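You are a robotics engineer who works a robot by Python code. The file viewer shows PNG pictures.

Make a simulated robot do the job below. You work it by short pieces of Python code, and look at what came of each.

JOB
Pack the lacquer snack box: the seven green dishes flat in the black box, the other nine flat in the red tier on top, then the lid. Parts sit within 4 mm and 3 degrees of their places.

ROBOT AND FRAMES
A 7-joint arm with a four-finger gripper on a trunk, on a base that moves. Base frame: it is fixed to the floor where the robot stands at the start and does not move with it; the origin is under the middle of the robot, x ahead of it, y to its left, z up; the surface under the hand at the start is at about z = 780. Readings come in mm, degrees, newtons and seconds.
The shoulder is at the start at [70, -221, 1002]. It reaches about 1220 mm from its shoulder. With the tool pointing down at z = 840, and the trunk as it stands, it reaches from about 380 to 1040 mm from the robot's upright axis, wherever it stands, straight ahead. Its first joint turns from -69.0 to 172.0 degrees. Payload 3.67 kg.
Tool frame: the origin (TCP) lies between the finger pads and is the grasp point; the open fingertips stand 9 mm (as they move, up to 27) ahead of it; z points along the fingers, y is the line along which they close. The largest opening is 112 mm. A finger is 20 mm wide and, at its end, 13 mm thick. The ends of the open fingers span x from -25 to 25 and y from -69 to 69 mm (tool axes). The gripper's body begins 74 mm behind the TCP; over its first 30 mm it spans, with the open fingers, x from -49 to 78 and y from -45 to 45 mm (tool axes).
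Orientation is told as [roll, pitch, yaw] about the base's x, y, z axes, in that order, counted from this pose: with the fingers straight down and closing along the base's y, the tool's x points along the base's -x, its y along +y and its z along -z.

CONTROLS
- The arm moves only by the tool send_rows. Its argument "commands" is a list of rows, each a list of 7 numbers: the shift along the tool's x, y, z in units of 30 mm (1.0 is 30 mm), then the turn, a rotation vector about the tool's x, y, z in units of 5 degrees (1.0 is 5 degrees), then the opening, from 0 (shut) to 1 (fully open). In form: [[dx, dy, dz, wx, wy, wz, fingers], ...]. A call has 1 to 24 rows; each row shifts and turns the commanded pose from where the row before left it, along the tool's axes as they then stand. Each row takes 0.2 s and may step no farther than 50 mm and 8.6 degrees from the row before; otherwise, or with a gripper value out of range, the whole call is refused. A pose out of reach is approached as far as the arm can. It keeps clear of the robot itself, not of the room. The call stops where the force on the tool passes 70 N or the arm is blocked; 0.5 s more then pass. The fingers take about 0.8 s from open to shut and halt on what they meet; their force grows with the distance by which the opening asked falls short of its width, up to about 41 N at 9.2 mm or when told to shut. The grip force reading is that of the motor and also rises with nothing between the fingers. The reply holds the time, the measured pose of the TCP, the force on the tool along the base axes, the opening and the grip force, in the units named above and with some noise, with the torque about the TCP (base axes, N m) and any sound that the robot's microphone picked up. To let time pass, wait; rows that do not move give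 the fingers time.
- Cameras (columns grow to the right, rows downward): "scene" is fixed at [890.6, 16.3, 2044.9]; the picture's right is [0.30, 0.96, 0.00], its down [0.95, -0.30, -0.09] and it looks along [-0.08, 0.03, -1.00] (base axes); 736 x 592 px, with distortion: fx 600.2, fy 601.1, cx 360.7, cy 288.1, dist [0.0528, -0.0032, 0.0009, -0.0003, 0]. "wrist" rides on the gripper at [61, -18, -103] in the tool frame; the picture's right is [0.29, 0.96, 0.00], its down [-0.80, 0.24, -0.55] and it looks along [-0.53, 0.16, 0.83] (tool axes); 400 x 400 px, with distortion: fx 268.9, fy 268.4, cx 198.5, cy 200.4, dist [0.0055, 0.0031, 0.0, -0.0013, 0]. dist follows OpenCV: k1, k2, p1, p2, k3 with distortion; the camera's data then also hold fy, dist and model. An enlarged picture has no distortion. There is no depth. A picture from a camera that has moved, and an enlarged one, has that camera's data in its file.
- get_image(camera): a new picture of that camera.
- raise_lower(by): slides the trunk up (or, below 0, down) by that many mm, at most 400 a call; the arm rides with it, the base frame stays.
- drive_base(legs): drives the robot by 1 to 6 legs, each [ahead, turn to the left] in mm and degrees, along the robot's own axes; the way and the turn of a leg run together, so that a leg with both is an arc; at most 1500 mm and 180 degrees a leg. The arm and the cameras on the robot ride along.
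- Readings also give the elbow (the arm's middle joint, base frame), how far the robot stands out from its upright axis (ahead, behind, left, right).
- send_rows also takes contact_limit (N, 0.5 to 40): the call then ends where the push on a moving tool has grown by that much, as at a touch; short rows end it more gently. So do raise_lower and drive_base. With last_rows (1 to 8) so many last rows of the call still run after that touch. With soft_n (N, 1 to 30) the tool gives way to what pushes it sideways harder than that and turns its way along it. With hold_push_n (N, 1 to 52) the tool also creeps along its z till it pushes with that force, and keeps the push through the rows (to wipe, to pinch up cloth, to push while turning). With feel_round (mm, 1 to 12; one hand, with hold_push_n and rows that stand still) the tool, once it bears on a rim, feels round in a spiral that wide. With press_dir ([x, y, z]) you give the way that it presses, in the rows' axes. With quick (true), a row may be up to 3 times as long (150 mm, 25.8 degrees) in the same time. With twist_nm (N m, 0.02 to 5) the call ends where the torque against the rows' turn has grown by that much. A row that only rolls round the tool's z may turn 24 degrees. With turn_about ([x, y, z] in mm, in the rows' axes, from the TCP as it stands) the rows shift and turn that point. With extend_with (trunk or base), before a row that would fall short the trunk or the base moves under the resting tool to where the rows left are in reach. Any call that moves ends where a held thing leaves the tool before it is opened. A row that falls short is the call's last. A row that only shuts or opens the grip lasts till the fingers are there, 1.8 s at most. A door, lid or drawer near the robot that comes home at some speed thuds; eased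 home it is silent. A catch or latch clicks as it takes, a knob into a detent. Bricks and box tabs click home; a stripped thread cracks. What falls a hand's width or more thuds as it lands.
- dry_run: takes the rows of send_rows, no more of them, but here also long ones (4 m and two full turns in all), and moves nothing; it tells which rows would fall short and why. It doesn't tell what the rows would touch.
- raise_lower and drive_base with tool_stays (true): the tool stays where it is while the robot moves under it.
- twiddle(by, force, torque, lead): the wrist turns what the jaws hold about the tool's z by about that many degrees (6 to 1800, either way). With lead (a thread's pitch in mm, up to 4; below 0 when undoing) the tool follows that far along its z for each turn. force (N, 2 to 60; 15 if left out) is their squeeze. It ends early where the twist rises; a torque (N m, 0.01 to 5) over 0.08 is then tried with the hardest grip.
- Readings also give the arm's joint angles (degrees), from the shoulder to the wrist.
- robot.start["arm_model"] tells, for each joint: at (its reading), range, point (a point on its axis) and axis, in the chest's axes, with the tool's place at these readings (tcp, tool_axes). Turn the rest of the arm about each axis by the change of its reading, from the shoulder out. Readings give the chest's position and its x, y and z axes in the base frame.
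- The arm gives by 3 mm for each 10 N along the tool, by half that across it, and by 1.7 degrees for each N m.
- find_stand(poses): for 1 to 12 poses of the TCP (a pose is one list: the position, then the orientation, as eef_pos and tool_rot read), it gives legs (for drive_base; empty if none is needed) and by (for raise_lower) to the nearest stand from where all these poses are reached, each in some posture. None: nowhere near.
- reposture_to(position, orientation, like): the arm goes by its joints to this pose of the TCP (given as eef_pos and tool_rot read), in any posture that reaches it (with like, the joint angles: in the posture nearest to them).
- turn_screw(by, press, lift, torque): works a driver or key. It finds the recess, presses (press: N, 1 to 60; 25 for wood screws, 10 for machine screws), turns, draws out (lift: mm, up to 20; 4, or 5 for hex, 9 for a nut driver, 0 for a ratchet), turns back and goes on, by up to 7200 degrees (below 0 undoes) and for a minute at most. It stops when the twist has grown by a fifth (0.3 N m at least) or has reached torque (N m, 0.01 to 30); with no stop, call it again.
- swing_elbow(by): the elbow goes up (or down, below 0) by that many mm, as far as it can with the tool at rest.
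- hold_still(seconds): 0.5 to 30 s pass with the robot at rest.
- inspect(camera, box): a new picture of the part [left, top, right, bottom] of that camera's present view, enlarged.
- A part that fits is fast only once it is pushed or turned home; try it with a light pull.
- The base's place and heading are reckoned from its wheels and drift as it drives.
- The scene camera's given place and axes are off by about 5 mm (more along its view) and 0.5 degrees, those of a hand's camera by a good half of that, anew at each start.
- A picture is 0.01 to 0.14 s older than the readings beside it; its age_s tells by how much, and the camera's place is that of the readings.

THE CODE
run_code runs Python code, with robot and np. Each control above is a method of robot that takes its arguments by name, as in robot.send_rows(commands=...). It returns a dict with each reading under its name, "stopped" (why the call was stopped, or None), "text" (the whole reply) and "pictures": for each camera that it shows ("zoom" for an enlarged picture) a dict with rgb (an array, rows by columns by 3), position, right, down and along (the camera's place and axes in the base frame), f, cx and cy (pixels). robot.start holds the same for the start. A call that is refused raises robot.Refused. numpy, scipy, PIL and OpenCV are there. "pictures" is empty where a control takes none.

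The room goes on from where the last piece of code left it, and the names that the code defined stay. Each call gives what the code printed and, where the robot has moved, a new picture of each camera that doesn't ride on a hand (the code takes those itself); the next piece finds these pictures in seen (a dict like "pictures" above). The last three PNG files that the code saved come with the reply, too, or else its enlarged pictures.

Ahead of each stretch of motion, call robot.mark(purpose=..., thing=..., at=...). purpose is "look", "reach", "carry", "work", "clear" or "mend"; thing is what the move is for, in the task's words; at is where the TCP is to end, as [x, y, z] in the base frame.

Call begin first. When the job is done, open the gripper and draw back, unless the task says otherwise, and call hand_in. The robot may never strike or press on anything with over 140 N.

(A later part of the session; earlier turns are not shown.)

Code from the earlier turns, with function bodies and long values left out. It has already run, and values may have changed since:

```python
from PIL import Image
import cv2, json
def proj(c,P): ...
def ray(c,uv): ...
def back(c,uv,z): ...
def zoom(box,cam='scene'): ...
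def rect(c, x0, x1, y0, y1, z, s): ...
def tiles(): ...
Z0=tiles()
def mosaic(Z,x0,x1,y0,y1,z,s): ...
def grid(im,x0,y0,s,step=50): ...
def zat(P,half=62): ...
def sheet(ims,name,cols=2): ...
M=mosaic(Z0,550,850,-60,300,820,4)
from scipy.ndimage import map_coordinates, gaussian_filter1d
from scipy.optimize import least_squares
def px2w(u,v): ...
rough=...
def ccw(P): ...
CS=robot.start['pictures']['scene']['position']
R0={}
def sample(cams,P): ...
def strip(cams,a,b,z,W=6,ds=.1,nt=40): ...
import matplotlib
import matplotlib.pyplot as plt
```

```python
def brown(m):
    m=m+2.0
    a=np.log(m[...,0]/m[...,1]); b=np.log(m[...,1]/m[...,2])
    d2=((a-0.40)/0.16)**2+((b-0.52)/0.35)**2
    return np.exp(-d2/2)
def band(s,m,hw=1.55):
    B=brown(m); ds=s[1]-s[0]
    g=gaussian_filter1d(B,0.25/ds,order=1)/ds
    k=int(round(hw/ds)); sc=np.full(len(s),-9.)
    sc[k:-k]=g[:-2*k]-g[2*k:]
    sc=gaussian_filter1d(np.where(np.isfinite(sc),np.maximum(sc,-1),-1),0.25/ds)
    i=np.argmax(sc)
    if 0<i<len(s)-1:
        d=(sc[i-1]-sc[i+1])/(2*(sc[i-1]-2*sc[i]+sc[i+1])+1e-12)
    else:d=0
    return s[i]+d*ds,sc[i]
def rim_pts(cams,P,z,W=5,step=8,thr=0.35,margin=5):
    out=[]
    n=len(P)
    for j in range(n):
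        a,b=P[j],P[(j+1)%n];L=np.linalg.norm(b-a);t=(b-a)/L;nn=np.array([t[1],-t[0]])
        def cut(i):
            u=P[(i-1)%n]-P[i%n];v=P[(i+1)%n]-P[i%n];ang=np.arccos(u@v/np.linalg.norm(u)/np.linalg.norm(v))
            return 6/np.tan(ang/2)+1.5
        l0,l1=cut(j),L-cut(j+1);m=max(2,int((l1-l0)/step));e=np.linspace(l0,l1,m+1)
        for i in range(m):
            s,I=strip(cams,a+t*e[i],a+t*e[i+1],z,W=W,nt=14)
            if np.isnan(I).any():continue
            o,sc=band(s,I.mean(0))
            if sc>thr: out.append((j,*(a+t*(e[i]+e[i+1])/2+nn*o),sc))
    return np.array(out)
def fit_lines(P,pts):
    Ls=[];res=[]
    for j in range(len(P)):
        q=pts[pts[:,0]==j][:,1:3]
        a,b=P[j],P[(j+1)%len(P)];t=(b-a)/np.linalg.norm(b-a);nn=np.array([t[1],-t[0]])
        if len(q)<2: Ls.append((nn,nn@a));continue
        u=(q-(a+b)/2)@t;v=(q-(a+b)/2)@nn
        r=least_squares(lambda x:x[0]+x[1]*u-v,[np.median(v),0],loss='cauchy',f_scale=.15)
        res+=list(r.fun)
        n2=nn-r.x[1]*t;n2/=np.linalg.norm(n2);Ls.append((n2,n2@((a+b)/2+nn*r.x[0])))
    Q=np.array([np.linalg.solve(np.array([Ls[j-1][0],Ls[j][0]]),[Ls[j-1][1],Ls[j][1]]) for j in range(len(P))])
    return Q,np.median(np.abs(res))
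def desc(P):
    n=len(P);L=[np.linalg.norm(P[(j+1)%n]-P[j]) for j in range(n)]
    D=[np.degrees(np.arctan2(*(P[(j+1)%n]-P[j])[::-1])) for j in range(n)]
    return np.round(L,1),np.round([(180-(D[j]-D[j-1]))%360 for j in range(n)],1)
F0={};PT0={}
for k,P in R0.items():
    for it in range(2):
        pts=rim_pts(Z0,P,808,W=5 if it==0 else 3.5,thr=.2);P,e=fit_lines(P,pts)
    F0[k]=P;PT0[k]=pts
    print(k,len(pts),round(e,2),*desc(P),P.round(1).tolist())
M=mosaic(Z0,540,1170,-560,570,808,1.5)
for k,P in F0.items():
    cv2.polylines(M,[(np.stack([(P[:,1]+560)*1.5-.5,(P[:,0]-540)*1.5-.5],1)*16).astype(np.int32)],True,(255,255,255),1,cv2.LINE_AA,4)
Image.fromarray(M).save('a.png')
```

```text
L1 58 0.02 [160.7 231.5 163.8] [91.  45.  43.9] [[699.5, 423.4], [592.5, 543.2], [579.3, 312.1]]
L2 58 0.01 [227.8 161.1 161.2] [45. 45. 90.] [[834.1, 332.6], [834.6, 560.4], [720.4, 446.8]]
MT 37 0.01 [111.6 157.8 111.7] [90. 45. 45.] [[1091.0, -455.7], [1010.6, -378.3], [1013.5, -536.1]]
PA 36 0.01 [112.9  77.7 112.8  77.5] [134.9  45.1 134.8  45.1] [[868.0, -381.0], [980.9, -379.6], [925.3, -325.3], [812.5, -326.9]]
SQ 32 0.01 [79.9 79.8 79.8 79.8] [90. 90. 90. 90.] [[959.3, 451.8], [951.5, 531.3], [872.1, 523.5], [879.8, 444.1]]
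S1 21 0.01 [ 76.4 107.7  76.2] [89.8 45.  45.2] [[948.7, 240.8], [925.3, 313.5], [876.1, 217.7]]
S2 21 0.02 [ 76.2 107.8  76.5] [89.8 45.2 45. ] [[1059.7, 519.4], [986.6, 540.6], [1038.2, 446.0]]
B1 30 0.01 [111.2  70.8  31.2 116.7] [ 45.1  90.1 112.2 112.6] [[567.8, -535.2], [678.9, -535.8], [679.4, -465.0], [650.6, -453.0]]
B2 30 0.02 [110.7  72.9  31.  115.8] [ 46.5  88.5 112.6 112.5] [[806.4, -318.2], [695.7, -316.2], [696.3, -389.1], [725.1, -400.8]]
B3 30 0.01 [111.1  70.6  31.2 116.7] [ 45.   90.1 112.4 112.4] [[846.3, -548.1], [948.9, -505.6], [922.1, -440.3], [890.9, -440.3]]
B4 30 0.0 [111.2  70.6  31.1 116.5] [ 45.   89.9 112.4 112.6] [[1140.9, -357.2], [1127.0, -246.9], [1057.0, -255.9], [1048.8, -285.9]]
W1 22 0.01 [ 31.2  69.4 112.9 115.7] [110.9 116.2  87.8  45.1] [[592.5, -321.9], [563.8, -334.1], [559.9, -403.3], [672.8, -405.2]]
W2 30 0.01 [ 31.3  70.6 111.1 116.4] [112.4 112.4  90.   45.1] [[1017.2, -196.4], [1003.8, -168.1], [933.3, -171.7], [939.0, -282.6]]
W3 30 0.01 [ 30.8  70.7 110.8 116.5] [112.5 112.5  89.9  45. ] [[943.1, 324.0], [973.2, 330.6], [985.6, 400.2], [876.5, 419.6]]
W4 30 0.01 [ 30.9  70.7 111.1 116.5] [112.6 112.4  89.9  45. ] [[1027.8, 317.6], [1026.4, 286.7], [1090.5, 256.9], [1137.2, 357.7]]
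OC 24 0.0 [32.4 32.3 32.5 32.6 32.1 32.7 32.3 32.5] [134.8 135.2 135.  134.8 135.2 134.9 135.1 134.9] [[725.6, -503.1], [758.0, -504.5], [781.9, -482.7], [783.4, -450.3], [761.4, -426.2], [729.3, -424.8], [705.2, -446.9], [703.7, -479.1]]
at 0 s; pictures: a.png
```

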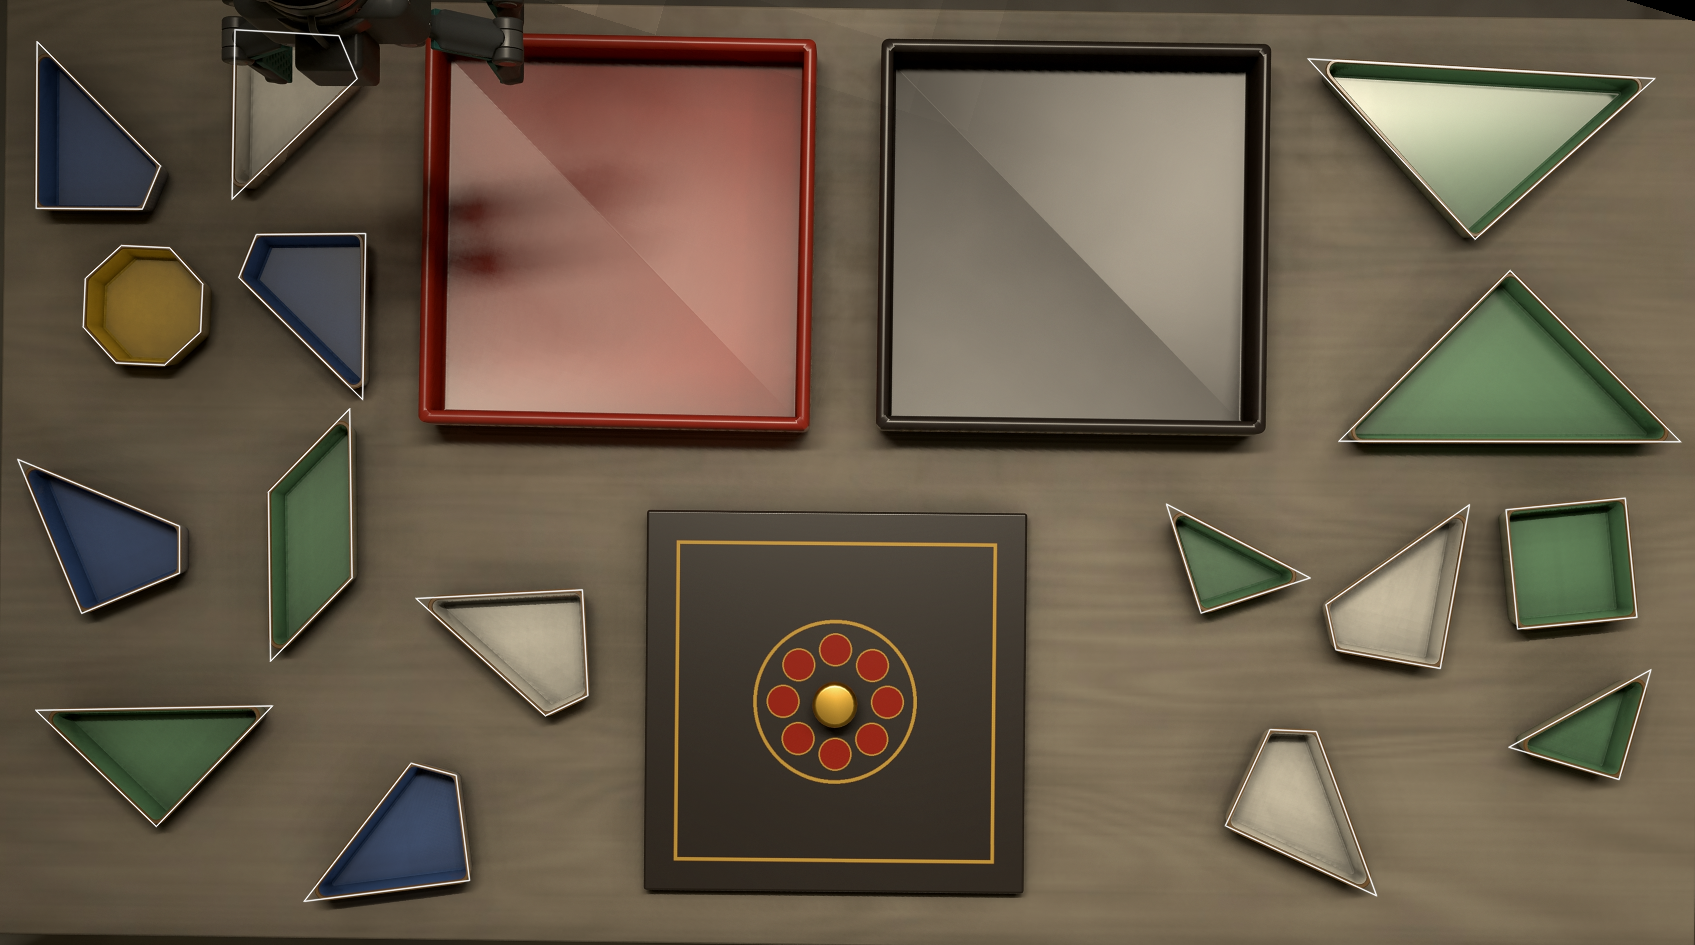

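```python
from scipy.spatial.transform import Rotation as Rot
AM=robot.start['arm_model']
RD=np.diag([-1.,1,-1])
def Rt(rpy): return Rot.from_euler('xyz',rpy,degrees=True).as_matrix()@RD
def rpy_of(R): return Rot.from_matrix(R@RD).as_euler('xyz',degrees=True)
def Rz(a): return Rot.from_euler('z',a,degrees=True).as_matrix()
ax_=np.array(AM['axis']);ax_/=np.linalg.norm(ax_,axis=1)[:,None];pt_=np.array(AM['point']);q0=np.array(AM['at']);rng=np.array(AM['range'])
def fk(q):
    R=np.eye(3);t=np.zeros(3);A=[];Pp=[]
    for i in range(7):
        A.append(R@ax_[i]);Pp.append(R@pt_[i]+t)
        Ri=Rot.from_rotvec(ax_[i]*np.radians(q[i]-q0[i])).as_matrix()
        t=t+R@(pt_[i]-Ri@pt_[i]);R=R@Ri
    p=R@np.array(AM['tcp'])+t
    J=np.array([np.r_[np.cross(a,p-b),a*300] for a,b in zip(A,Pp)]).T
    return p,R@np.array(AM['tool_axes']).T,J,Pp
def ik(p,R,q,it=60):
    q=q.copy();mid=rng.mean(1);hw=(rng[:,1]-rng[:,0])/2
    for _ in range(it):
        pc,Rc,J,_p=fk(q);e=np.r_[p-pc,300*Rot.from_matrix(R@Rc.T).as_rotvec()]
        Ji=J.T@np.linalg.inv(J@J.T+25*np.eye(6));u=(q-mid)/hw
        dq=np.degrees(Ji@e)+(np.eye(7)-np.linalg.pinv(J)@J)@(-3*u**9)
        dq*=min(1,10/np.abs(dq).max());q=np.clip(q+dq,rng[:,0],rng[:,1])
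    return q,np.linalg.norm(e)
T=dict(L1=(620,430),L2=(800,445),SQ=(915,488),S2=(1040,500),W4=(1085,305),MT=(1040,-455),B1=(640,-505),B3=(905,-495),B4=(1100,-290),W1=(600,-370),lid=(1008,-4),n1=(620,100),n2=(620,220),tier=(700,-25))
for a,th in [(115,38),(130,35),(100,45)]:
    t=np.radians(th);b=np.array([a/t*np.sin(t),a/t*(1-np.cos(t)),1002]);Rb=Rz(th)
    print(a,th,b.round(),(b+Rb@[70,-221,0]).round())
    for k,v in T.items():
        p=Rb.T@(np.array([*v,820.])-b);az=np.degrees(np.arctan2(p[1]+221,p[0]-70))
        q,e=ik(p,Rt([0,0,az]),q0)
        print('  ',k,q.round(),round(e,1),'elbow z',round(fk(q)[3][3][2]+1002))
print(robot.find_stand(poses=[[*T[k],820,0,0,0] for k in list(T)[:12]]))
```

```text
115 38 [ 107.   37. 1002.] [ 298.  -94. 1002.]
   L1 [146.  -4.  23. 113. -17. -35.  14.] 0.0 elbow z 1412
   L2 [137.   1.  13.  94. -14. -45.  10.] 0.0 elbow z 1357
   SQ [127.   1.  12.  73. -12. -55.   8.] 0.0 elbow z 1285
   S2 [114.   3.   9.  45. -10. -69.   4.] 0.0 elbow z 1178
   W4 [124.  14.   1.  65. -10. -59.   6.] 0.0 elbow z 1257
   MT [152.  44. -53.  78.   0. -52.  -0.] 0.0 elbow z 1307
   B1 [160.  27. -90. 124.  37. -35. -34.] 0.0 elbow z 1420
   B3 [156.  36. -68.  95.  14. -44. -11.] 0.0 elbow z 1362
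   B4 [147.  41. -35.  77.  -9. -53.   6.] 0.0 elbow z 1304
   W1 [166.  18. -81. 140.  31. -23. -30.] 0.0 elbow z 1470
   lid [146.  25. -20.  97. -11. -43.   9.] 0.0 elbow z 1370
   n1 [163.   6.  -5. 144. -14. -19.  13.] 3.7 elbow z 1485
   n2 [157.   3.   9. 135. -15. -24.  14.] 0.0 elbow z 1467
   tier [164.  12. -26. 140.  -9. -20.   8.] 0.0 elbow z 1479
130 35 [ 122.   38. 1002.] [ 306. -102. 1002.]
   L1 [146.  -5.  27. 112. -18. -36.  15.] 0.0 elbow z 1410
   L2 [137.  -2.  17.  94. -15. -45.  11.] 0.0 elbow z 1356
   SQ [127.  -1.  14.  73. -13. -55.   8.] 0.0 elbow z 1284
   S2 [114.  -0.  12.  46. -11. -69.   5.] 0.0 elbow z 1180
   W4 [124.  11.   3.  66. -10. -59.   6.] 0.0 elbow z 1260
   MT [152.  42. -49.  80.  -3. -51.   2.] 0.0 elbow z 1314
   B1 [161.  26. -87. 125.  35. -33. -31.] 0.0 elbow z 1429
   B3 [157.  35. -64.  97.  11. -43.  -8.] 0.0 elbow z 1370
   B4 [146.  38. -32.  79. -10. -52.   7.] 0.0 elbow z 1311
   W1 [166.  16. -78. 142.  28. -22. -27.] 0.0 elbow z 1475
   lid [145.  22. -17.  98. -12. -42.   9.] 0.0 elbow z 1373
   n1 [163.   5.  -0. 144. -14. -18.  14.] 8.0 elbow z 1486
   n2 [157.   1.  13. 135. -16. -24.  15.] 0.0 elbow z 1467
   tier [164.  11. -21. 141. -10. -20.  10.] 0.0 elbow z 1480
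100 45 [  90.   37. 1002.] [ 296.  -69. 1002.]
   L1 [147.   0.  15. 115. -15. -34.  13.] 0.0 elbow z 1421
   L2 [139.   6.   6.  96. -13. -43.  10.] 0.0 elbow z 1367
   SQ [129.   8.   5.  76. -11. -54.   7.] 0.0 elbow z 1297
   S2 [116.  10.   5.  50.  -9. -67.   4.] 0.0 elbow z 1198
   W4 [127.  21.  -4.  67. -10. -58.   6.] 0.0 elbow z 1265
   MT [153.  46. -65.  75.  10. -54.  -6.] 0.0 elbow z 1294
   B1 [158.  32. -99. 121.  45. -40. -39.] 0.0 elbow z 1395
   B3 [155.  39. -79.  93.  25. -47. -18.] 0.0 elbow z 1342
   B4 [150.  44. -46.  76.  -4. -53.   3.] 0.0 elbow z 1300
   W1 [164.  21. -91. 138.  39. -27. -37.] 0.0 elbow z 1457
   lid [149.  29. -29.  97. -10. -43.   8.] 0.0 elbow z 1371
   n1 [165.   8. -15. 144. -11. -18.  11.] 20.5 elbow z 1488
   n2 [159.   6.  -1. 137. -14. -22.  13.] 0.0 elbow z 1472
   tier [165.  13. -37. 141.  -5. -20.   4.] 0.0 elbow z 1480
{'stopped': None, 'text': 'legs: [[0.0, 26.6], [335.4, 0.0], [0.0, 3.4]]\nby: -300.0', 'legs': [[0.0, 26.6], [335.4, 0.0], [0.0, 3.4]], 'by': -300.0, 'pictures': {}}
at 0 s; pictures: scene
```

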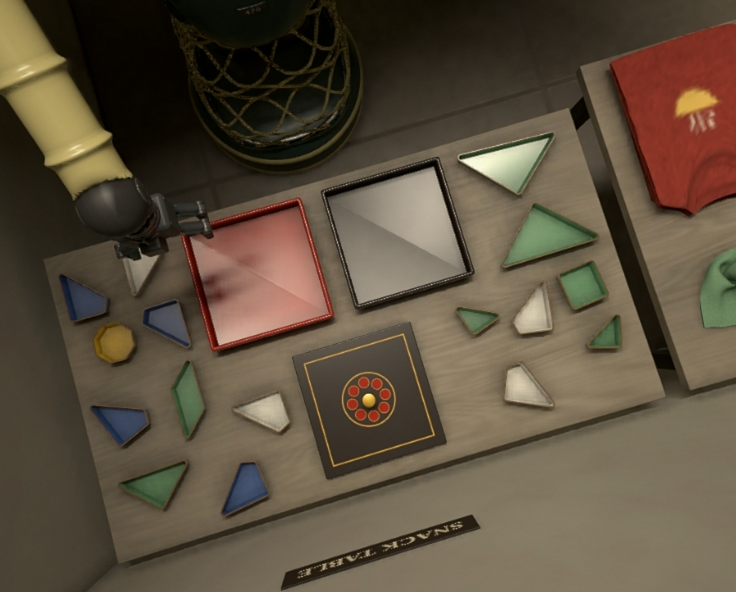

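```python
for i in range(5):
    r=robot.get_image(camera='wrist');w=r['pictures']['wrist']
    print({k:v for k,v in r.items() if k not in('pictures',)},w['position'],w['right'],w['along'])
r=robot.dry_run(commands=[[0,0,0,0,0,0,1]]);print(r)
z=zoom([0,0,400,400],'wrist');print({k:v for k,v in z.items() if k!='rgb'},z['rgb'].shape)
z=zoom([100,100,200,200],'wrist');print({k:v for k,v in z.items() if k!='rgb'},z['rgb'].shape)
```

```text
{'stopped': None, 'text': 'taken', 'taken': ''} [ 570.7 -257.6 1156.6] [-2.885e-01  9.575e-01  9.000e-04] [ 0.5305  0.1607 -0.8323]
{'stopped': None, 'text': 'taken', 'taken': ''} [ 570.7 -257.6 1156.6] [-2.885e-01  9.575e-01  9.000e-04] [ 0.5305  0.1607 -0.8323]
{'stopped': None, 'text': 'taken', 'taken': ''} [ 570.7 -257.6 1156.6] [-2.885e-01  9.575e-01  9.000e-04] [ 0.5305  0.1607 -0.8323]
{'stopped': None, 'text': 'taken', 'taken': ''} [ 570.7 -257.6 1156.6] [-2.885e-01  9.575e-01  9.000e-04] [ 0.5305  0.1607 -0.8323]
{'stopped': None, 'text': 'taken', 'taken': ''} [ 570.7 -257.6 1156.6] [-2.885e-01  9.575e-01  9.000e-04] [ 0.5305  0.1607 -0.8323]
{'stopped': None, 'text': 'every row is in reach', 'every row is in reach': '', 'pictures': {}}
{'position': array([ 570.7, -257.6, 1156.6]), 'right': array([-2.885e-01,  9.575e-01,  9.000e-04]), 'down': array([0.797 , 0.2396, 0.5544]), 'along': array([ 0.5305,  0.1607, -0.8323]), 'f': 269.4, 'cx': 197.9, 'cy': 200.3, 'age_s': 0.03} (400, 400, 3)
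{'position': array([ 570.7, -257.6, 1156.6]), 'right': array([-2.885e-01,  9.575e-01,  9.000e-04]), 'down': array([0.797 , 0.2396, 0.5544]), 'along': array([ 0.5305,  0.1607, -0.8323]), 'f': 1074.4, 'cx': 393.2, 'cy': 401.5, 'age_s': 0.03} (400, 400, 3)
at 0 s; pictures: scene, 067_zoom.png, 068_zoom.png
```

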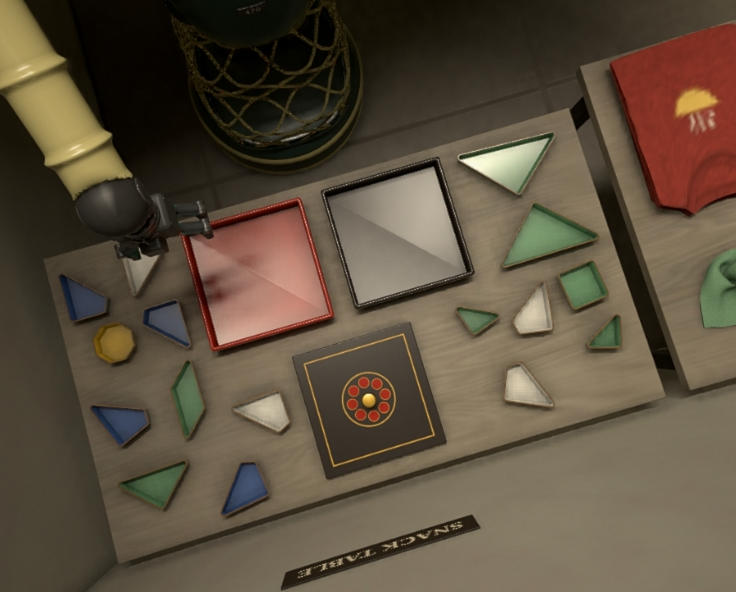

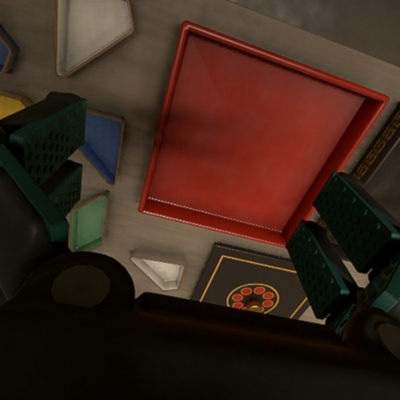

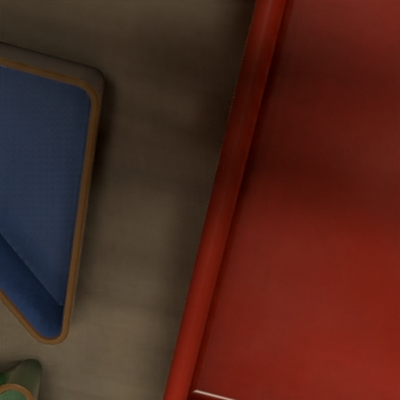

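```python
def wtiles(n=3,vmax=330):
    s=400//n+6;Z=[]
    for v in np.linspace(0,400-s,n):
        if v>vmax-30:continue
        for u in np.linspace(0,400-s,n): Z.append(zoom([u,v,u+s,v+s],'wrist'))
    return Z
VIEWS={}
LOG=[]
def show(r):
    LOG.append({k:v for k,v in r.items() if k!='pictures'})
    print({k:r.get(k) for k in ('stopped','time','eef_pos','tool_rot','force','torque','width','grip_force','joint angles')})
VIEWS['start']=dict(r=robot.start,Z=wtiles(4))
robot.mark(purpose='reach',thing='large green triangle dish',at=[722,255,1052])
r=robot.drive_base(legs=[[95,40]])
print(r['text']);LAST=r;LOG.append(r)
VIEWS['drv']=dict(r=r,Z=wtiles(4))
w=robot.get_image(camera='wrist')['pictures']['wrist']
print({k:v for k,v in w.items() if k!='rgb'})
Image.fromarray(w['rgb']).resize((800,800),Image.LANCZOS).save('w.png')
```

```text
time: 2.5
eef_pos: [725.6, 244.3, 1053.8]
tool_rot: [0.0, 0.0, 39.2]
force: [0.5, 0.4, 0.2]
torque: [0.0, 0.01, 0.01]
width: 112.0
grip_force: 0.0
joint angles: [168.5, 8.0, 4.2, 111.6, -10.2, -57.8, 8.0]
elbow: [432.8, -64.5, 1499.4]
trunk travel left (down, up): [-450.0, 390.0]
robot x, y, heading: [88.3, 32.6, 39.5]
stands out: [689.0, 280.0, 300.0, 359.0]
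chest position: [86.7, 30.7, 1001.5]
chest axes: [[0.7751, 0.6318, -0.0003], [-0.6318, 0.7751, 0.0002], [0.0004, 0.0, 1.0]]
{'position': array([ 692.1,  193. , 1156.3]), 'right': array([-0.8285,  0.5598,  0.0022]), 'down': array([0.4677, 0.6899, 0.5525]), 'along': array([ 0.3078,  0.4588, -0.8335]), 'f': 268.9, 'cx': 198.5, 'cy': 200.4, 'fy': 268.4, 'dist': array([ 0.0055,  0.0031,  0.    , -0.0013,  0.    ]), 'model': 'radial', 'age_s': 0.031}
at 2 s; pictures: scene, w.png
```

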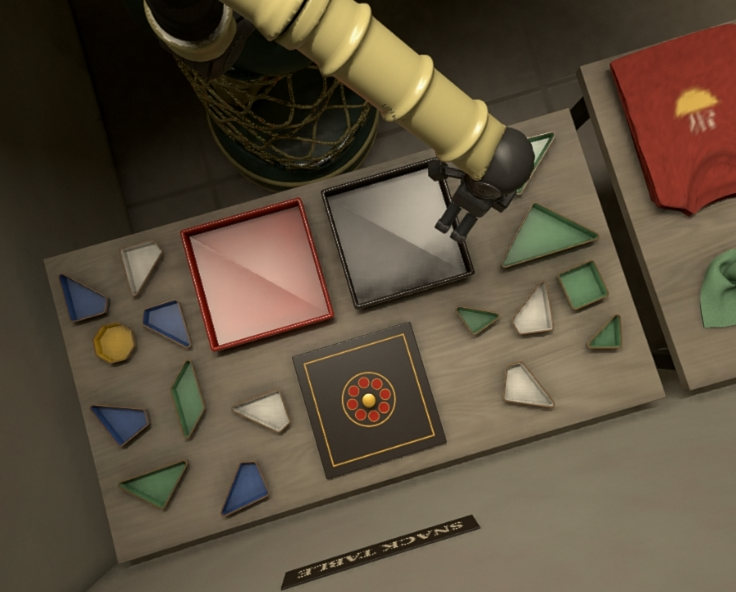

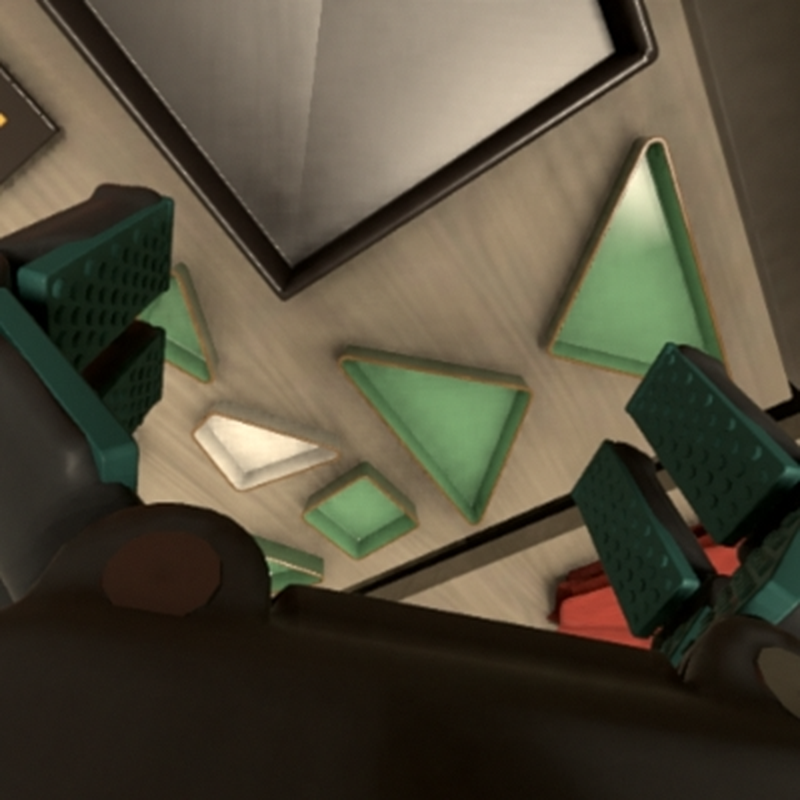

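```python
def inset(P,d):
    P=np.array(P,float);n=len(P);Ls=[]
    for j in range(n):
        t=P[(j+1)%n]-P[j];t/=np.linalg.norm(t);nn=np.array([t[1],-t[0]]);Ls.append((nn,nn@P[j]-d))
    return np.array([np.linalg.solve(np.array([Ls[j-1][0],Ls[j][0]]),[Ls[j-1][1],Ls[j][1]]) for j in range(n)])
def cent(P):
    x,y=P.T;x1,y1=np.roll(x,-1),np.roll(y,-1);c=x*y1-x1*y
    return np.array([((x+x1)*c).sum(),((y+y1)*c).sum()])/(3*c.sum())
u=60.;Ro=45.;h=Ro/np.sqrt(2)
NOM=dict(L=[(0,0),(4*u,0),(2*u,2*u)],M=[(0,0),(4*u/2**.5,0),(2*u/2**.5,2*u/2**.5)],S=[(0,0),(2*u,0),(u,u)],
 Q=np.array([(0,0),(1,0),(1,1),(0,1)])*u*2**.5,P=[(0,0),(2*u,0),(u,u),(-u,u)],
 B=[(120,-120),(120,0),(Ro,0),(h,-h)],W=[(120,120),(h,h),(Ro,0),(120,0)],
 O=[(Ro*np.cos(a),Ro*np.sin(a)) for a in np.arange(8)*np.pi/4])
NOM={k:np.array(v,float)-cent(np.array(v,float)) for k,v in NOM.items()}
KIND=dict(L1='L',L2='L',MT='M',PA='P',SQ='Q',S1='S',S2='S',OC='O',**{f'B{i}':'B' for i in range(1,5)},**{f'W{i}':'W' for i in range(1,5)})
SH={k:inset(v,2.5) for k,v in NOM.items()}
def R2(a): a=np.radians(a);return np.array([[np.cos(a),-np.sin(a)],[np.sin(a),np.cos(a)]])
def place2(P,pose): return P@R2(pose[2]).T+pose[:2]
def match(A,B,allr=False):
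    out=[]
    for s in range(len(A)):
        Bs=np.roll(B,-s,0);a=A-A.mean(0);b=Bs-Bs.mean(0)
        th=np.degrees(np.arctan2((a[:,0]*b[:,1]-a[:,1]*b[:,0]).sum(),(a*b).sum()))
        t=Bs.mean(0)-R2(th)@A.mean(0);pose=np.r_[t,th];out.append((np.abs(place2(A,pose)-Bs).max(),pose))
    out.sort(key=lambda x:x[0])
    return out if allr else out[0]
Z1=tiles()
SP={}
for k in F0:
    e,SP[k]=match(SH[KIND[k]],F0[k]);print(k,round(e,2),SP[k].round(1))
def draw(c,polys,sc=2,col=(255,255,255)):
    im=cv2.resize(c['rgb'],None,fx=sc,fy=sc,interpolation=cv2.INTER_CUBIC)
    for P in polys:
        Q=np.concatenate([np.linspace(P[j],P[(j+1)%len(P)],8) for j in range(len(P))])
        if (((Q-c['position'])@c['along'])<10).any():continue
        uv=(proj(c,Q)+.5)*sc-.5
        if np.abs(uv).max()>1e5:continue
        cv2.polylines(im,[(uv*16).astype(np.int32)],True,col,1,cv2.LINE_AA,4)
    return im
def p3(P,z): return np.c_[P,np.full(len(P),z)]
VIEWS['drv']['w']=w
polys=[p3(place2(SH[KIND[k]],SP[k]),808) for k in SP]
sheet([draw(w,polys)],'a.png',1)
sheet([cv2.resize(mosaic(VIEWS['drv']['Z'],560,1080,150,580,808,2),None,fx=1,fy=1),mosaic(Z0,560,1080,150,580,808,2)],'b.png')
```

```text
L1 2.33 [623.2 426.3 -93. ]
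L2 0.07 [796.9 446.6  89.9]
MT 0.11 [1037.9 -456.7  -88.9]
PA 0.16 [ 8.967e+02 -3.532e+02  7.000e-01]
SQ 0.04 [915.7 487.7  95.5]
S1 0.13 [ 916.3  257.5 -117.2]
S2 0.13 [1027.7  501.8  -61.3]
B1 0.19 [ 638.5 -504.2  -90.3]
B2 1.48 [ 736.6 -349.2   90. ]
B3 0.16 [ 899.4 -492.1  -67.5]
B4 0.22 [1101.  -291.3    7.2]
W1 1.44 [ 602.8 -373.1  -91.3]
W2 0.32 [ 966.7 -210.7 -177.1]
W3 0.37 [940.2 376.4  79.9]
W4 0.26 [1079.1  307.   -24.9]
OC 0.14 [ 743.6 -464.7 -115.1]
at 2 s; pictures: a.png, b.png
```

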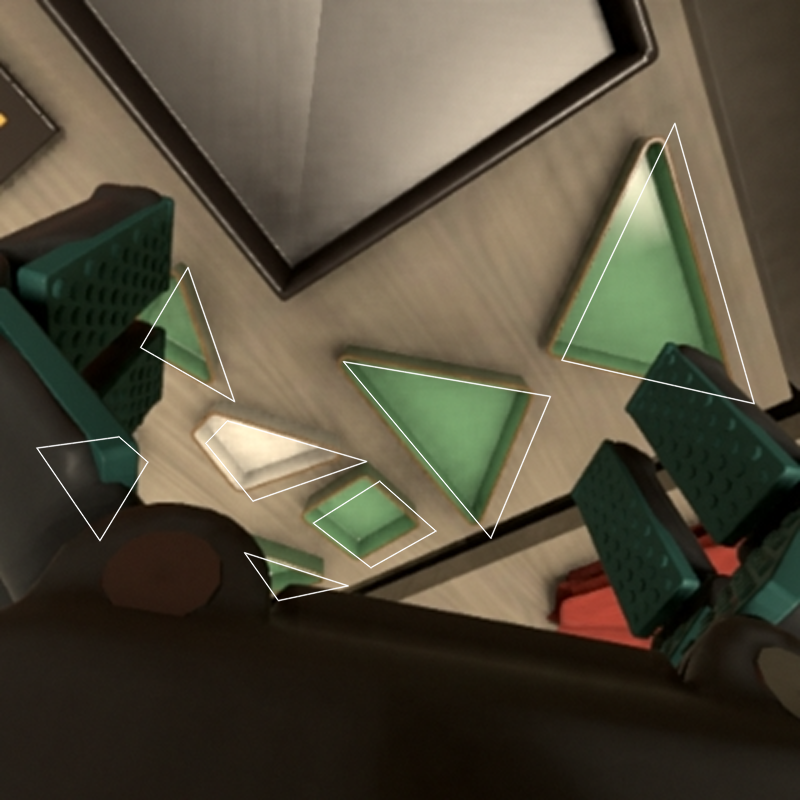

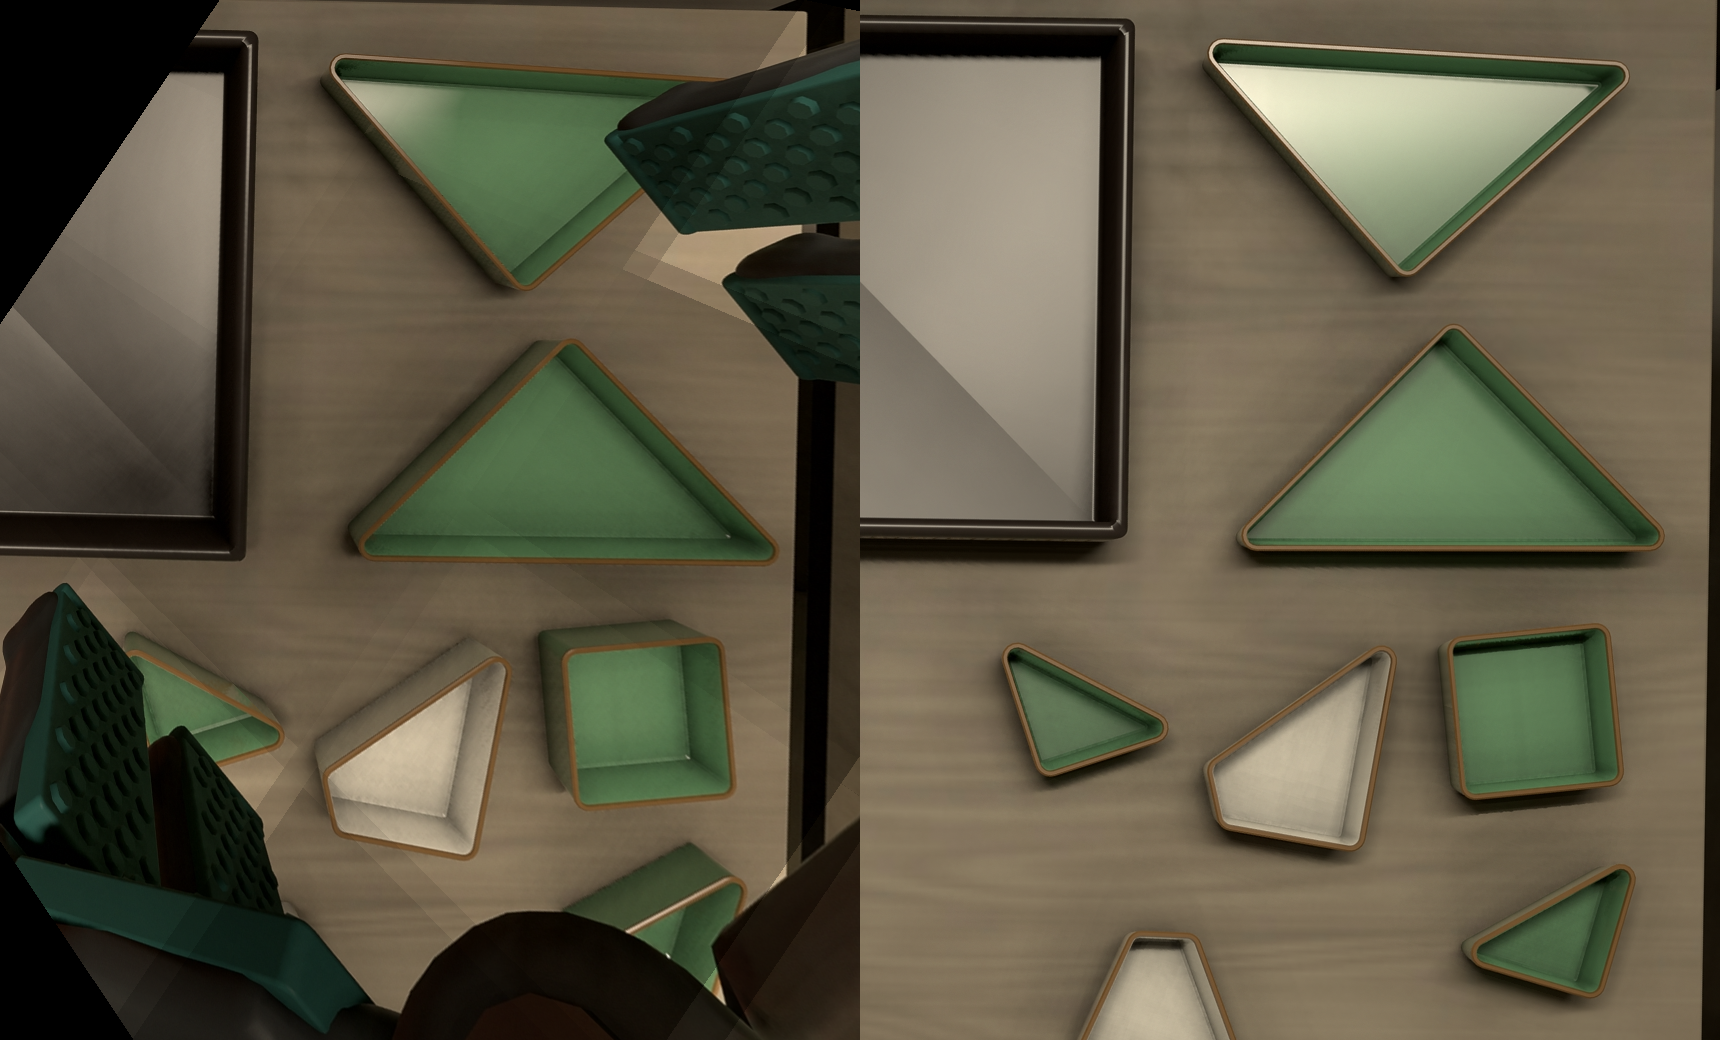

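```python
def camR(c):
    R=np.array([c['right'],c['down'],c['along']]).T;U,_,V=np.linalg.svd(R);return U@V
def corr_pose(c,d,pre=None):
    R=camR(c);p=c['position']+R@d[:3];R=R@Rot.from_rotvec(np.radians(d[3:])).as_matrix()
    if pre is not None: Q=Rz(pre[2]);p=Q@p+[pre[0],pre[1],0];R=Q@R
    return p,R
def withpose(Z,p,R): return [dict(c,position=p,right=R[:,0],down=R[:,1],along=R[:,2]) for c in Z]
def rim_rays(Z,p,R,kind,Rd,td,W=4,thr=.3,step=8):
    # dish frame: rim centre plane z=0
    Zl=withpose(Z,Rd.T@(p-td),Rd.T@R)
    P=SH[kind];Q=p3(np.concatenate([np.linspace(P[j],P[(j+1)%len(P)],10) for j in range(len(P))]),0)
    keep=[]
    for c in Zl:
        if (((Q-c['position'])@c['along'])<10).all():continue
        uv=proj(c,Q);hh,ww=c['rgb'].shape[:2]
        if ((uv[:,0]>-60)&(uv[:,0]<ww+60)&(uv[:,1]>-60)&(uv[:,1]<hh+60)).any():keep.append(c)
    if not keep:return np.zeros((0,4))
    pts=rim_pts(keep,P,0,W=W,thr=thr,step=step)
    if len(pts)==0:return np.zeros((0,4))
    d=(p3(pts[:,1:3],0)-Zl[0]['position'])@(Rd.T@R);d/=np.linalg.norm(d,axis=1)[:,None]
    return np.c_[pts[:,0],d]
def rim_res(obs,p,R,P,Rd,td):
    # distance (mm) between rays and rim lines
    j=obs[:,0].astype(int);a=p3(P,0)[j];t=np.roll(p3(P,0),-1,0)[j]-a
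    d=obs[:,1:]@(Rd.T@R).T;o=Rd.T@(p-td);n=np.cross(d,t);n/=np.linalg.norm(n,axis=1)[:,None]
    return ((a-o)*n).sum(1)
def pose3(q,z): return Rz(q[2]),np.array([q[0],q[1],z])
def fit_flat(Z,p,R,kind,q,z,Ws=(12,6,3.5),thr=.3):
    q=np.array(q,float)
    for W in Ws:
        o=rim_rays(Z,p,R,kind,*pose3(q,z),W=W,thr=thr)
        if len(o)<5:return q,o,9
        q0_=q.copy()
        s=least_squares(lambda x:np.r_[rim_res(o,p,R,SH[kind],*pose3(x,z)),.02*(x-q0_)],q,loss='cauchy',f_scale=max(.2,W/8));q=s.x
    return q,o,np.median(np.abs(s.fun[:-3]))
OBS=[]  # (view, dish instance, rays)
VW={'s0':dict(cam='scene',c=Z0[0]),'s1':dict(cam='scene',c=Z1[0]),'drv':dict(cam='wrist',c=VIEWS['drv']['Z'][0]),'start':dict(cam='wrist',c=VIEWS['start']['Z'][0],pre=True)}
p,R=corr_pose(Z0[0],np.zeros(6))
for k in SP:
    Z,v=(Z1,'s1') if k in('W1','B2','B1','OC') else (Z0,'s0')
    q,o,e=fit_flat(Z,p,R,KIND[k],SP[k],808,Ws=(4,3),thr=.2);SP[k]=q;OBS.append((v,k,o));print(k,q.round(2),len(o),round(e,2))
p,R=corr_pose(VW['drv']['c'],np.zeros(6))
for k in ['L1','L2','SQ','W3','S1']:
    q,o,e=fit_flat(VIEWS['drv']['Z'],p,R,KIND[k],SP[k]+[7,-11,0],808,Ws=(6,4,3));OBS.append(('drv',k,o));print('drv',k,(q-SP[k]).round(2),len(o),round(e,2))
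sheet([mosaic(VIEWS['start']['Z'],540,1080,-520,0,808,1.7),mosaic(Z1,540,1080,-520,0,808,1.7)],'b.png')
```

```text
L1 [623.38 427.44 -93.27] 58 0.02
L2 [796.85 446.61  89.89] 58 0.02
MT [1037.9  -456.76  -88.94] 35 0.05
PA [ 8.9666e+02 -3.5322e+02  7.5000e-01] 36 0.01
SQ [915.68 487.65  95.53] 32 0.02
S1 [ 916.22  257.49 -117.23] 21 0.01
S2 [1027.65  501.79  -61.34] 21 0.04
B1 [ 638.49 -504.19  -90.3 ] 30 0.03
B2 [ 736.75 -349.62   90.46] 30 0.04
B3 [ 899.38 -492.14  -67.5 ] 30 0.06
B4 [1100.92 -291.31    7.22] 30 0.08
W1 [ 603.07 -372.63  -91.05] 30 0.07
W2 [ 966.77 -210.8  -177.1 ] 30 0.04
W3 [940.17 376.45  79.84] 30 0.17
W4 [1079.12  307.01  -24.86] 30 0.11
OC [ 743.63 -464.72 -115.06] 24 0.08
drv L1 [ 8.31 -9.53 -0.55] 50 0.1
drv L2 [  6.66 -11.93  -0.57] 58 0.26
drv SQ [  6.29 -13.11  -0.46] 32 0.15
drv W3 [  4.4  -12.63  -0.57] 30 0.28
drv S1 [  3.55 -11.46  -0.4 ] 15 0.1
at 2 s; pictures: b.png
```

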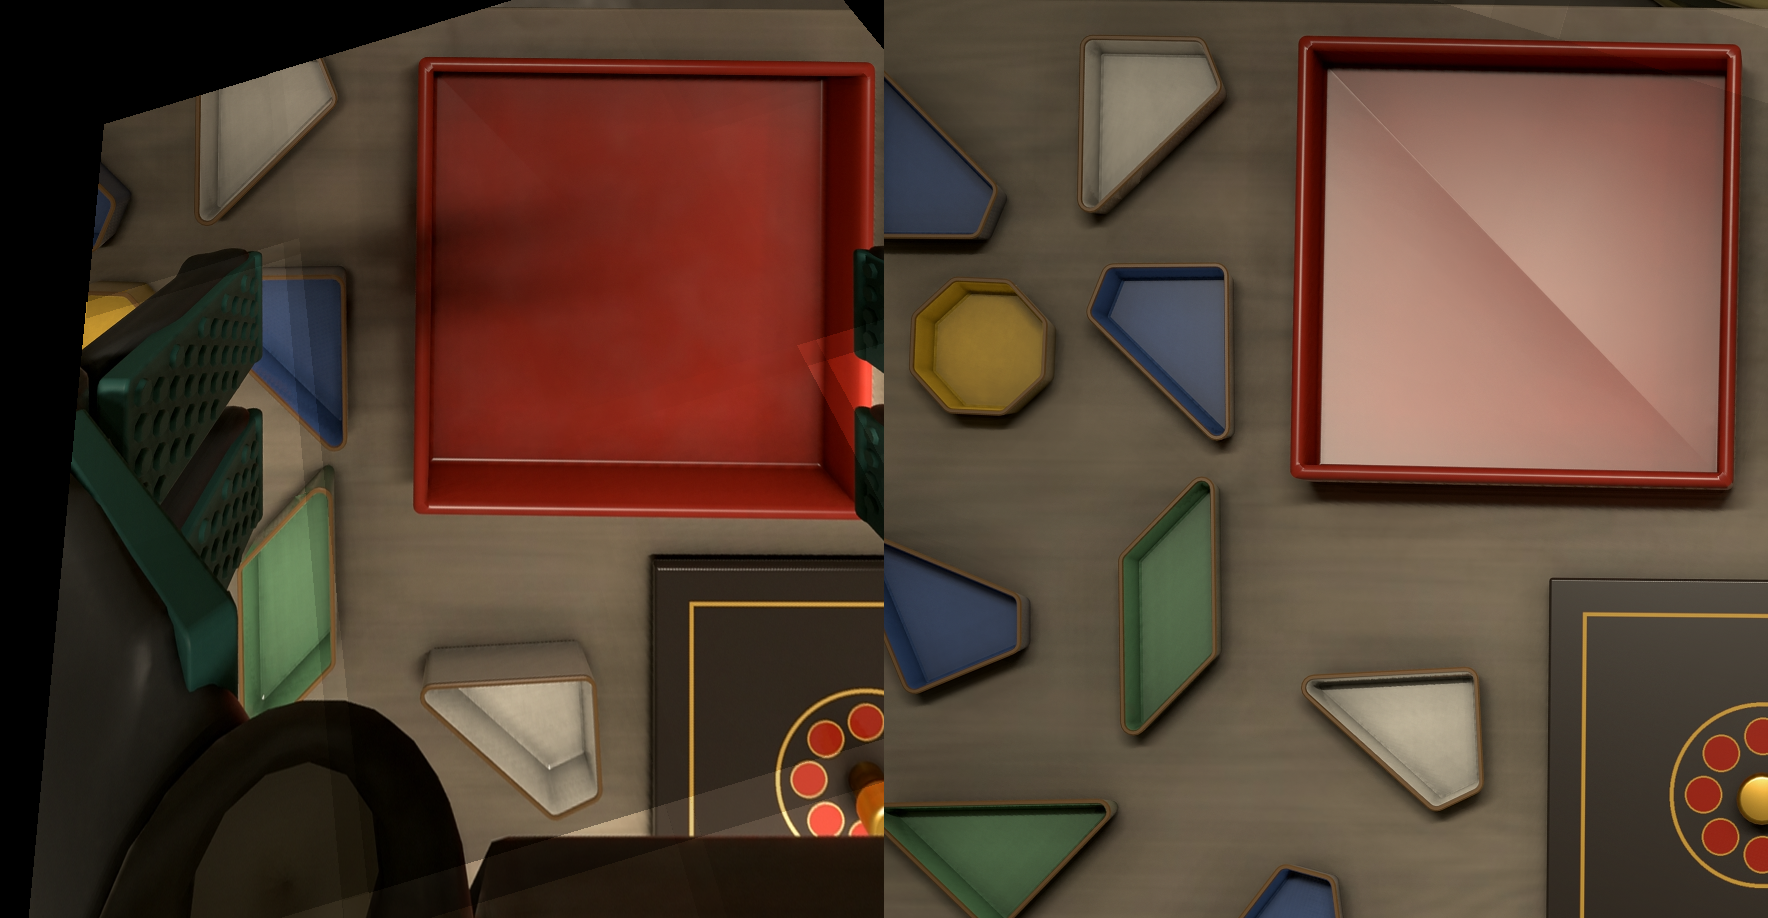

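```python
p,R=corr_pose(VW['start']['c'],np.zeros(6))
for k in ['W1','B2','PA','W2']:
    q,o,e=fit_flat(VIEWS['start']['Z'],p,R,KIND[k],SP[k]+[6,-9,0],808,Ws=(6,4,3));OBS.append(('start',k,o));print('start',k,(q-SP[k]).round(2),len(o),round(e,2))
CAL=dict(scene=np.zeros(6),wrist=np.zeros(6),pre=np.zeros(3),z=808.,sc=1.,d=2.5)
DP={k:SP[k].copy() for k in SP}
DV={}
def vpose(v,C=None,dv=None):
    C=C or CAL;V=VW[v]
    p,R=corr_pose(V['c'],C[V['cam']],C['pre'] if V.get('pre') else None)
    dv=DV.get(v) if dv is None else dv
    if dv is not None: p=p+dv[:3];R=Rot.from_rotvec(np.radians(dv[3:])).as_matrix()@R
    return p,R
EXTRA=[]
def bundle(verbose=True,sig=(.25,.03)):
    keys=sorted({k for _,k,_o in OBS});wv=[v for v in VW if VW[v]['cam']=='wrist']
    x0=np.r_[CAL['scene'],CAL['wrist'],CAL['pre'],CAL['z'],CAL['sc'],CAL['d'],np.concatenate([DP[k] for k in keys]),np.concatenate([DV.get(v,np.zeros(6)) for v in wv])]
    def un(x):
        C=dict(scene=x[:6],wrist=x[6:12],pre=x[12:15],z=x[15],sc=x[16],d=x[17])
        D={k:x[18+3*i:21+3*i] for i,k in enumerate(keys)};o=18+3*len(keys)
        return C,D,{v:x[o+6*i:o+6*i+6] for i,v in enumerate(wv)}
    def f(x,split=False):
        C,D,dv=un(x);S={k:inset(v*C['sc'],C['d']) for k,v in NOM.items()};vp={v:vpose(v,C,dv.get(v)) for v in VW}
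        rs=[rim_res(o,*vp[v],S[KIND[k[:2]]],*pose3(D[k],C['z']+DZ.get(k,0))) for v,k,o in OBS]
        if split:return rs
        r=np.concatenate(rs)/.12;r=np.sign(r)*np.sqrt(2*np.log1p(r*r/2))*.5
        pri=[C['scene']/[5,5,8,.5,.5,.5],C['wrist']/[3,3,3,.3,.3,.3],C['pre']/[4,4,.5],[(C['sc']-1)/.01]]+[d/([sig[0]]*3+[sig[1]]*3) for d in dv.values()]+[e(C) for e in EXTRA]
        return np.r_[r,np.concatenate(pri)]
    s=least_squares(f,x0,x_scale='jac',max_nfev=60)
    C,D,dv=un(s.x);CAL.update(C);DP.update(D);DV.update(dv)
    sd=np.sqrt(np.diag(np.linalg.inv(s.jac.T@s.jac)))
    if verbose:
        print({k:np.round(v,3).tolist() for k,v in CAL.items()});print('sd',sd[:21].round(2))
        for v in dv: print(v,dv[v].round(2))
        print([(v,k,round(float(np.median(np.abs(r))),2)) for (v,k,o),r in zip(OBS,f(s.x,True))])
DZ={}
CAL['scene']=np.r_[camR(Z0[0]).T@[6,-11,0],0,0,0]
for k in DP: DP[k]=SP[k]+[6,-11,0]
bundle()
for k in DP: print(k,DP[k].round(1),(DP[k]-SP[k]).round(1))
```

```text
start W1 [ 6. -9.  0.] 0 9
start B2 [ 6. -9.  0.] 4 9
start PA [ 6. -9.  0.] 1 9
start W2 [5.06 1.47 0.28] 30 0.09
{'scene': [-7.399, 3.943, 4.949, -0.089, 0.037, 0.287], 'wrist': [1.747, 1.833, 0.225, 0.226, 0.05, -0.28], 'pre': [-1.4, 0.569, -0.794], 'z': 806.071, 'sc': 0.997, 'd': 2.532}
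sd [2.74 2.94 5.34 0.08 0.05 0.22 2.45 2.53 2.78 0.05 0.13 0.19 2.44 2.94
 0.13 3.81 0.01 0.07 3.59 4.44 0.25]
drv [ 0.    0.02  0.12  0.   -0.01  0.01]
start [-0.01  0.   -0.12  0.    0.01 -0.  ]
numpy/_core/fromnumeric.py:3860: RuntimeWarning: Mean of empty slice.
  return _methods._mean(a, axis=axis, dtype=dtype,
numpy/_core/_methods.py:144: RuntimeWarning: invalid value encountered in scalar divide
  ret = ret.dtype.type(ret / rcount)
[('s0', 'L1', 0.02), ('s0', 'L2', 0.01), ('s0', 'MT', 0.09), ('s0', 'PA', 0.04), ('s0', 'SQ', 0.02), ('s0', 'S1', 0.02), ('s0', 'S2', 0.05), ('s1', 'B1', 0.02), ('s1', 'B2', 0.02), ('s0', 'B3', 0.03), ('s0', 'B4', 0.03), ('s1', 'W1', 0.05), ('s0', 'W2', 0.02), ('s0', 'W3', 0.12), ('s0', 'W4', 0.08), ('s1', 'OC', 0.1), ('drv', 'L1', 0.04), ('drv', 'L2', 0.05), ('drv', 'SQ', 0.04), ('drv', 'W3', 0.05), ('drv', 'S1', 0.07), ('start', 'W1', nan), ('start', 'B2', 0.03), ('start', 'PA', 8.41), ('start', 'W2', 0.05)]
L1 [629.3 419.1 -93.6] [ 6.  -8.4 -0.3]
L2 [802.3 437.4  89.6] [ 5.5 -9.3 -0.3]
MT [1038.2 -464.8  -89.2] [ 0.3 -8.  -0.3]
PA [ 8.978e+02 -3.607e+02  4.000e-01] [ 1.2 -7.5 -0.3]
SQ [921.  477.7  95.3] [ 5.4 -9.9 -0.2]
S1 [ 920.4  248.3 -117.5] [ 4.2 -9.2 -0.3]
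S2 [1032.8  491.4  -61.6] [  5.1 -10.4  -0.3]
B1 [ 639.5 -509.8  -90.6] [ 1.1 -5.7 -0.3]
B2 [ 738.3 -356.3   90.2] [ 1.6 -6.6 -0.3]
B3 [ 899.8 -499.3  -67.8] [ 0.5 -7.2 -0.3]
B4 [1101.9 -300.1    6.9] [ 1.  -8.8 -0.3]
W1 [ 604.9 -378.5  -91.4] [ 1.9 -5.8 -0.3]
W2 [ 968.5 -219.  -177.3] [ 1.7 -8.2 -0.2]
W3 [944.8 366.8  79.6] [ 4.7 -9.7 -0.2]
W4 [1083.2  296.9  -25.1] [  4.  -10.1  -0.3]
OC [ 744.6 -471.1 -115.3] [ 0.9 -6.4 -0.3]
at 2 s; pictures: none, as the robot has not moved
```

```python
OBS=[o for o in OBS if o[0]!='start']
p,R=corr_pose(VW['start']['c'],np.zeros(6))
for k in ['W1','B2','PA','W2']:
    q,o,e=fit_flat(VIEWS['start']['Z'],p,R,KIND[k],SP[k]+[6,1,0],808,Ws=(6,4,3),thr=.2);OBS.append(('start',k,o));print('start',k,(q-SP[k]).round(2),len(o),round(e,2))
bundle()
def cams(v,Z): return withpose(Z,*vpose(v))
def wallview(Zc,a,b,z0,z1,off=lambda z:0,s=8):
    # picture of the (maybe leaning) plane through a-b, rows = height
    t=(b-a)/np.linalg.norm(b-a);n=np.array([t[1],-t[0]]);L=np.linalg.norm(b-a)
    zs=np.linspace(z1,z0,int((z1-z0)*s));ts=np.linspace(0,L,int(L*s))
    P=np.array([p3(a+ts[:,None]*t+n*off(z),z) for z in zs])
    return np.nan_to_num(sample(Zc,P)).astype(np.uint8)
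zr=CAL['z']
A=mosaic(cams('drv',VIEWS['drv']['Z']),860,1000,310,540,zr,5)
B=mosaic(cams('s0',Z0),860,1000,310,540,zr,5)
sheet([grid(A,860,310,5,10),grid(B,860,310,5,10)],'a.png',1)
print(vpose('drv')[0],vpose('s0')[0],vpose('start')[0])
```

```text
start W1 [7.21 0.44 0.48] 20 0.05
start B2 [6.65 0.79 0.24] 23 0.15
start PA [6.1  1.84 0.43] 32 0.07
start W2 [5.06 1.47 0.28] 30 0.09
{'scene': [-7.574, 3.539, 2.867, -0.089, 0.027, 0.294], 'wrist': [2.266, 1.375, 0.289, 0.221, 0.082, -0.257], 'pre': [-0.747, 2.309, -0.992], 'z': 805.103, 'sc': 0.999, 'd': 2.509}
sd [2.73 2.89 5.17 0.07 0.04 0.22 2.41 2.52 2.77 0.04 0.13 0.19 2.4  2.76
 0.06 3.74 0.01 0.07 3.54 4.28 0.25]
drv [ 0.    0.01  0.24  0.   -0.02  0.01]
start [-0.    0.01 -0.24  0.01  0.02 -0.  ]
[('s0', 'L1', 0.02), ('s0', 'L2', 0.01), ('s0', 'MT', 0.09), ('s0', 'PA', 0.03), ('s0', 'SQ', 0.02), ('s0', 'S1', 0.01), ('s0', 'S2', 0.04), ('s1', 'B1', 0.02), ('s1', 'B2', 0.03), ('s0', 'B3', 0.03), ('s0', 'B4', 0.04), ('s1', 'W1', 0.07), ('s0', 'W2', 0.02), ('s0', 'W3', 0.11), ('s0', 'W4', 0.08), ('s1', 'OC', 0.1), ('drv', 'L1', 0.05), ('drv', 'L2', 0.06), ('drv', 'SQ', 0.04), ('drv', 'W3', 0.06), ('drv', 'S1', 0.04), ('start', 'W1', 0.02), ('start', 'B2', 0.06), ('start', 'PA', 0.13), ('start', 'W2', 0.02)]
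[ 690.95529769  195.36145448 1157.06716177] [ 891.48291008    8.09510056 2041.73537946] [ 566.04231858 -262.59325094 1156.88451311]
at 2 s; pictures: a.png
```

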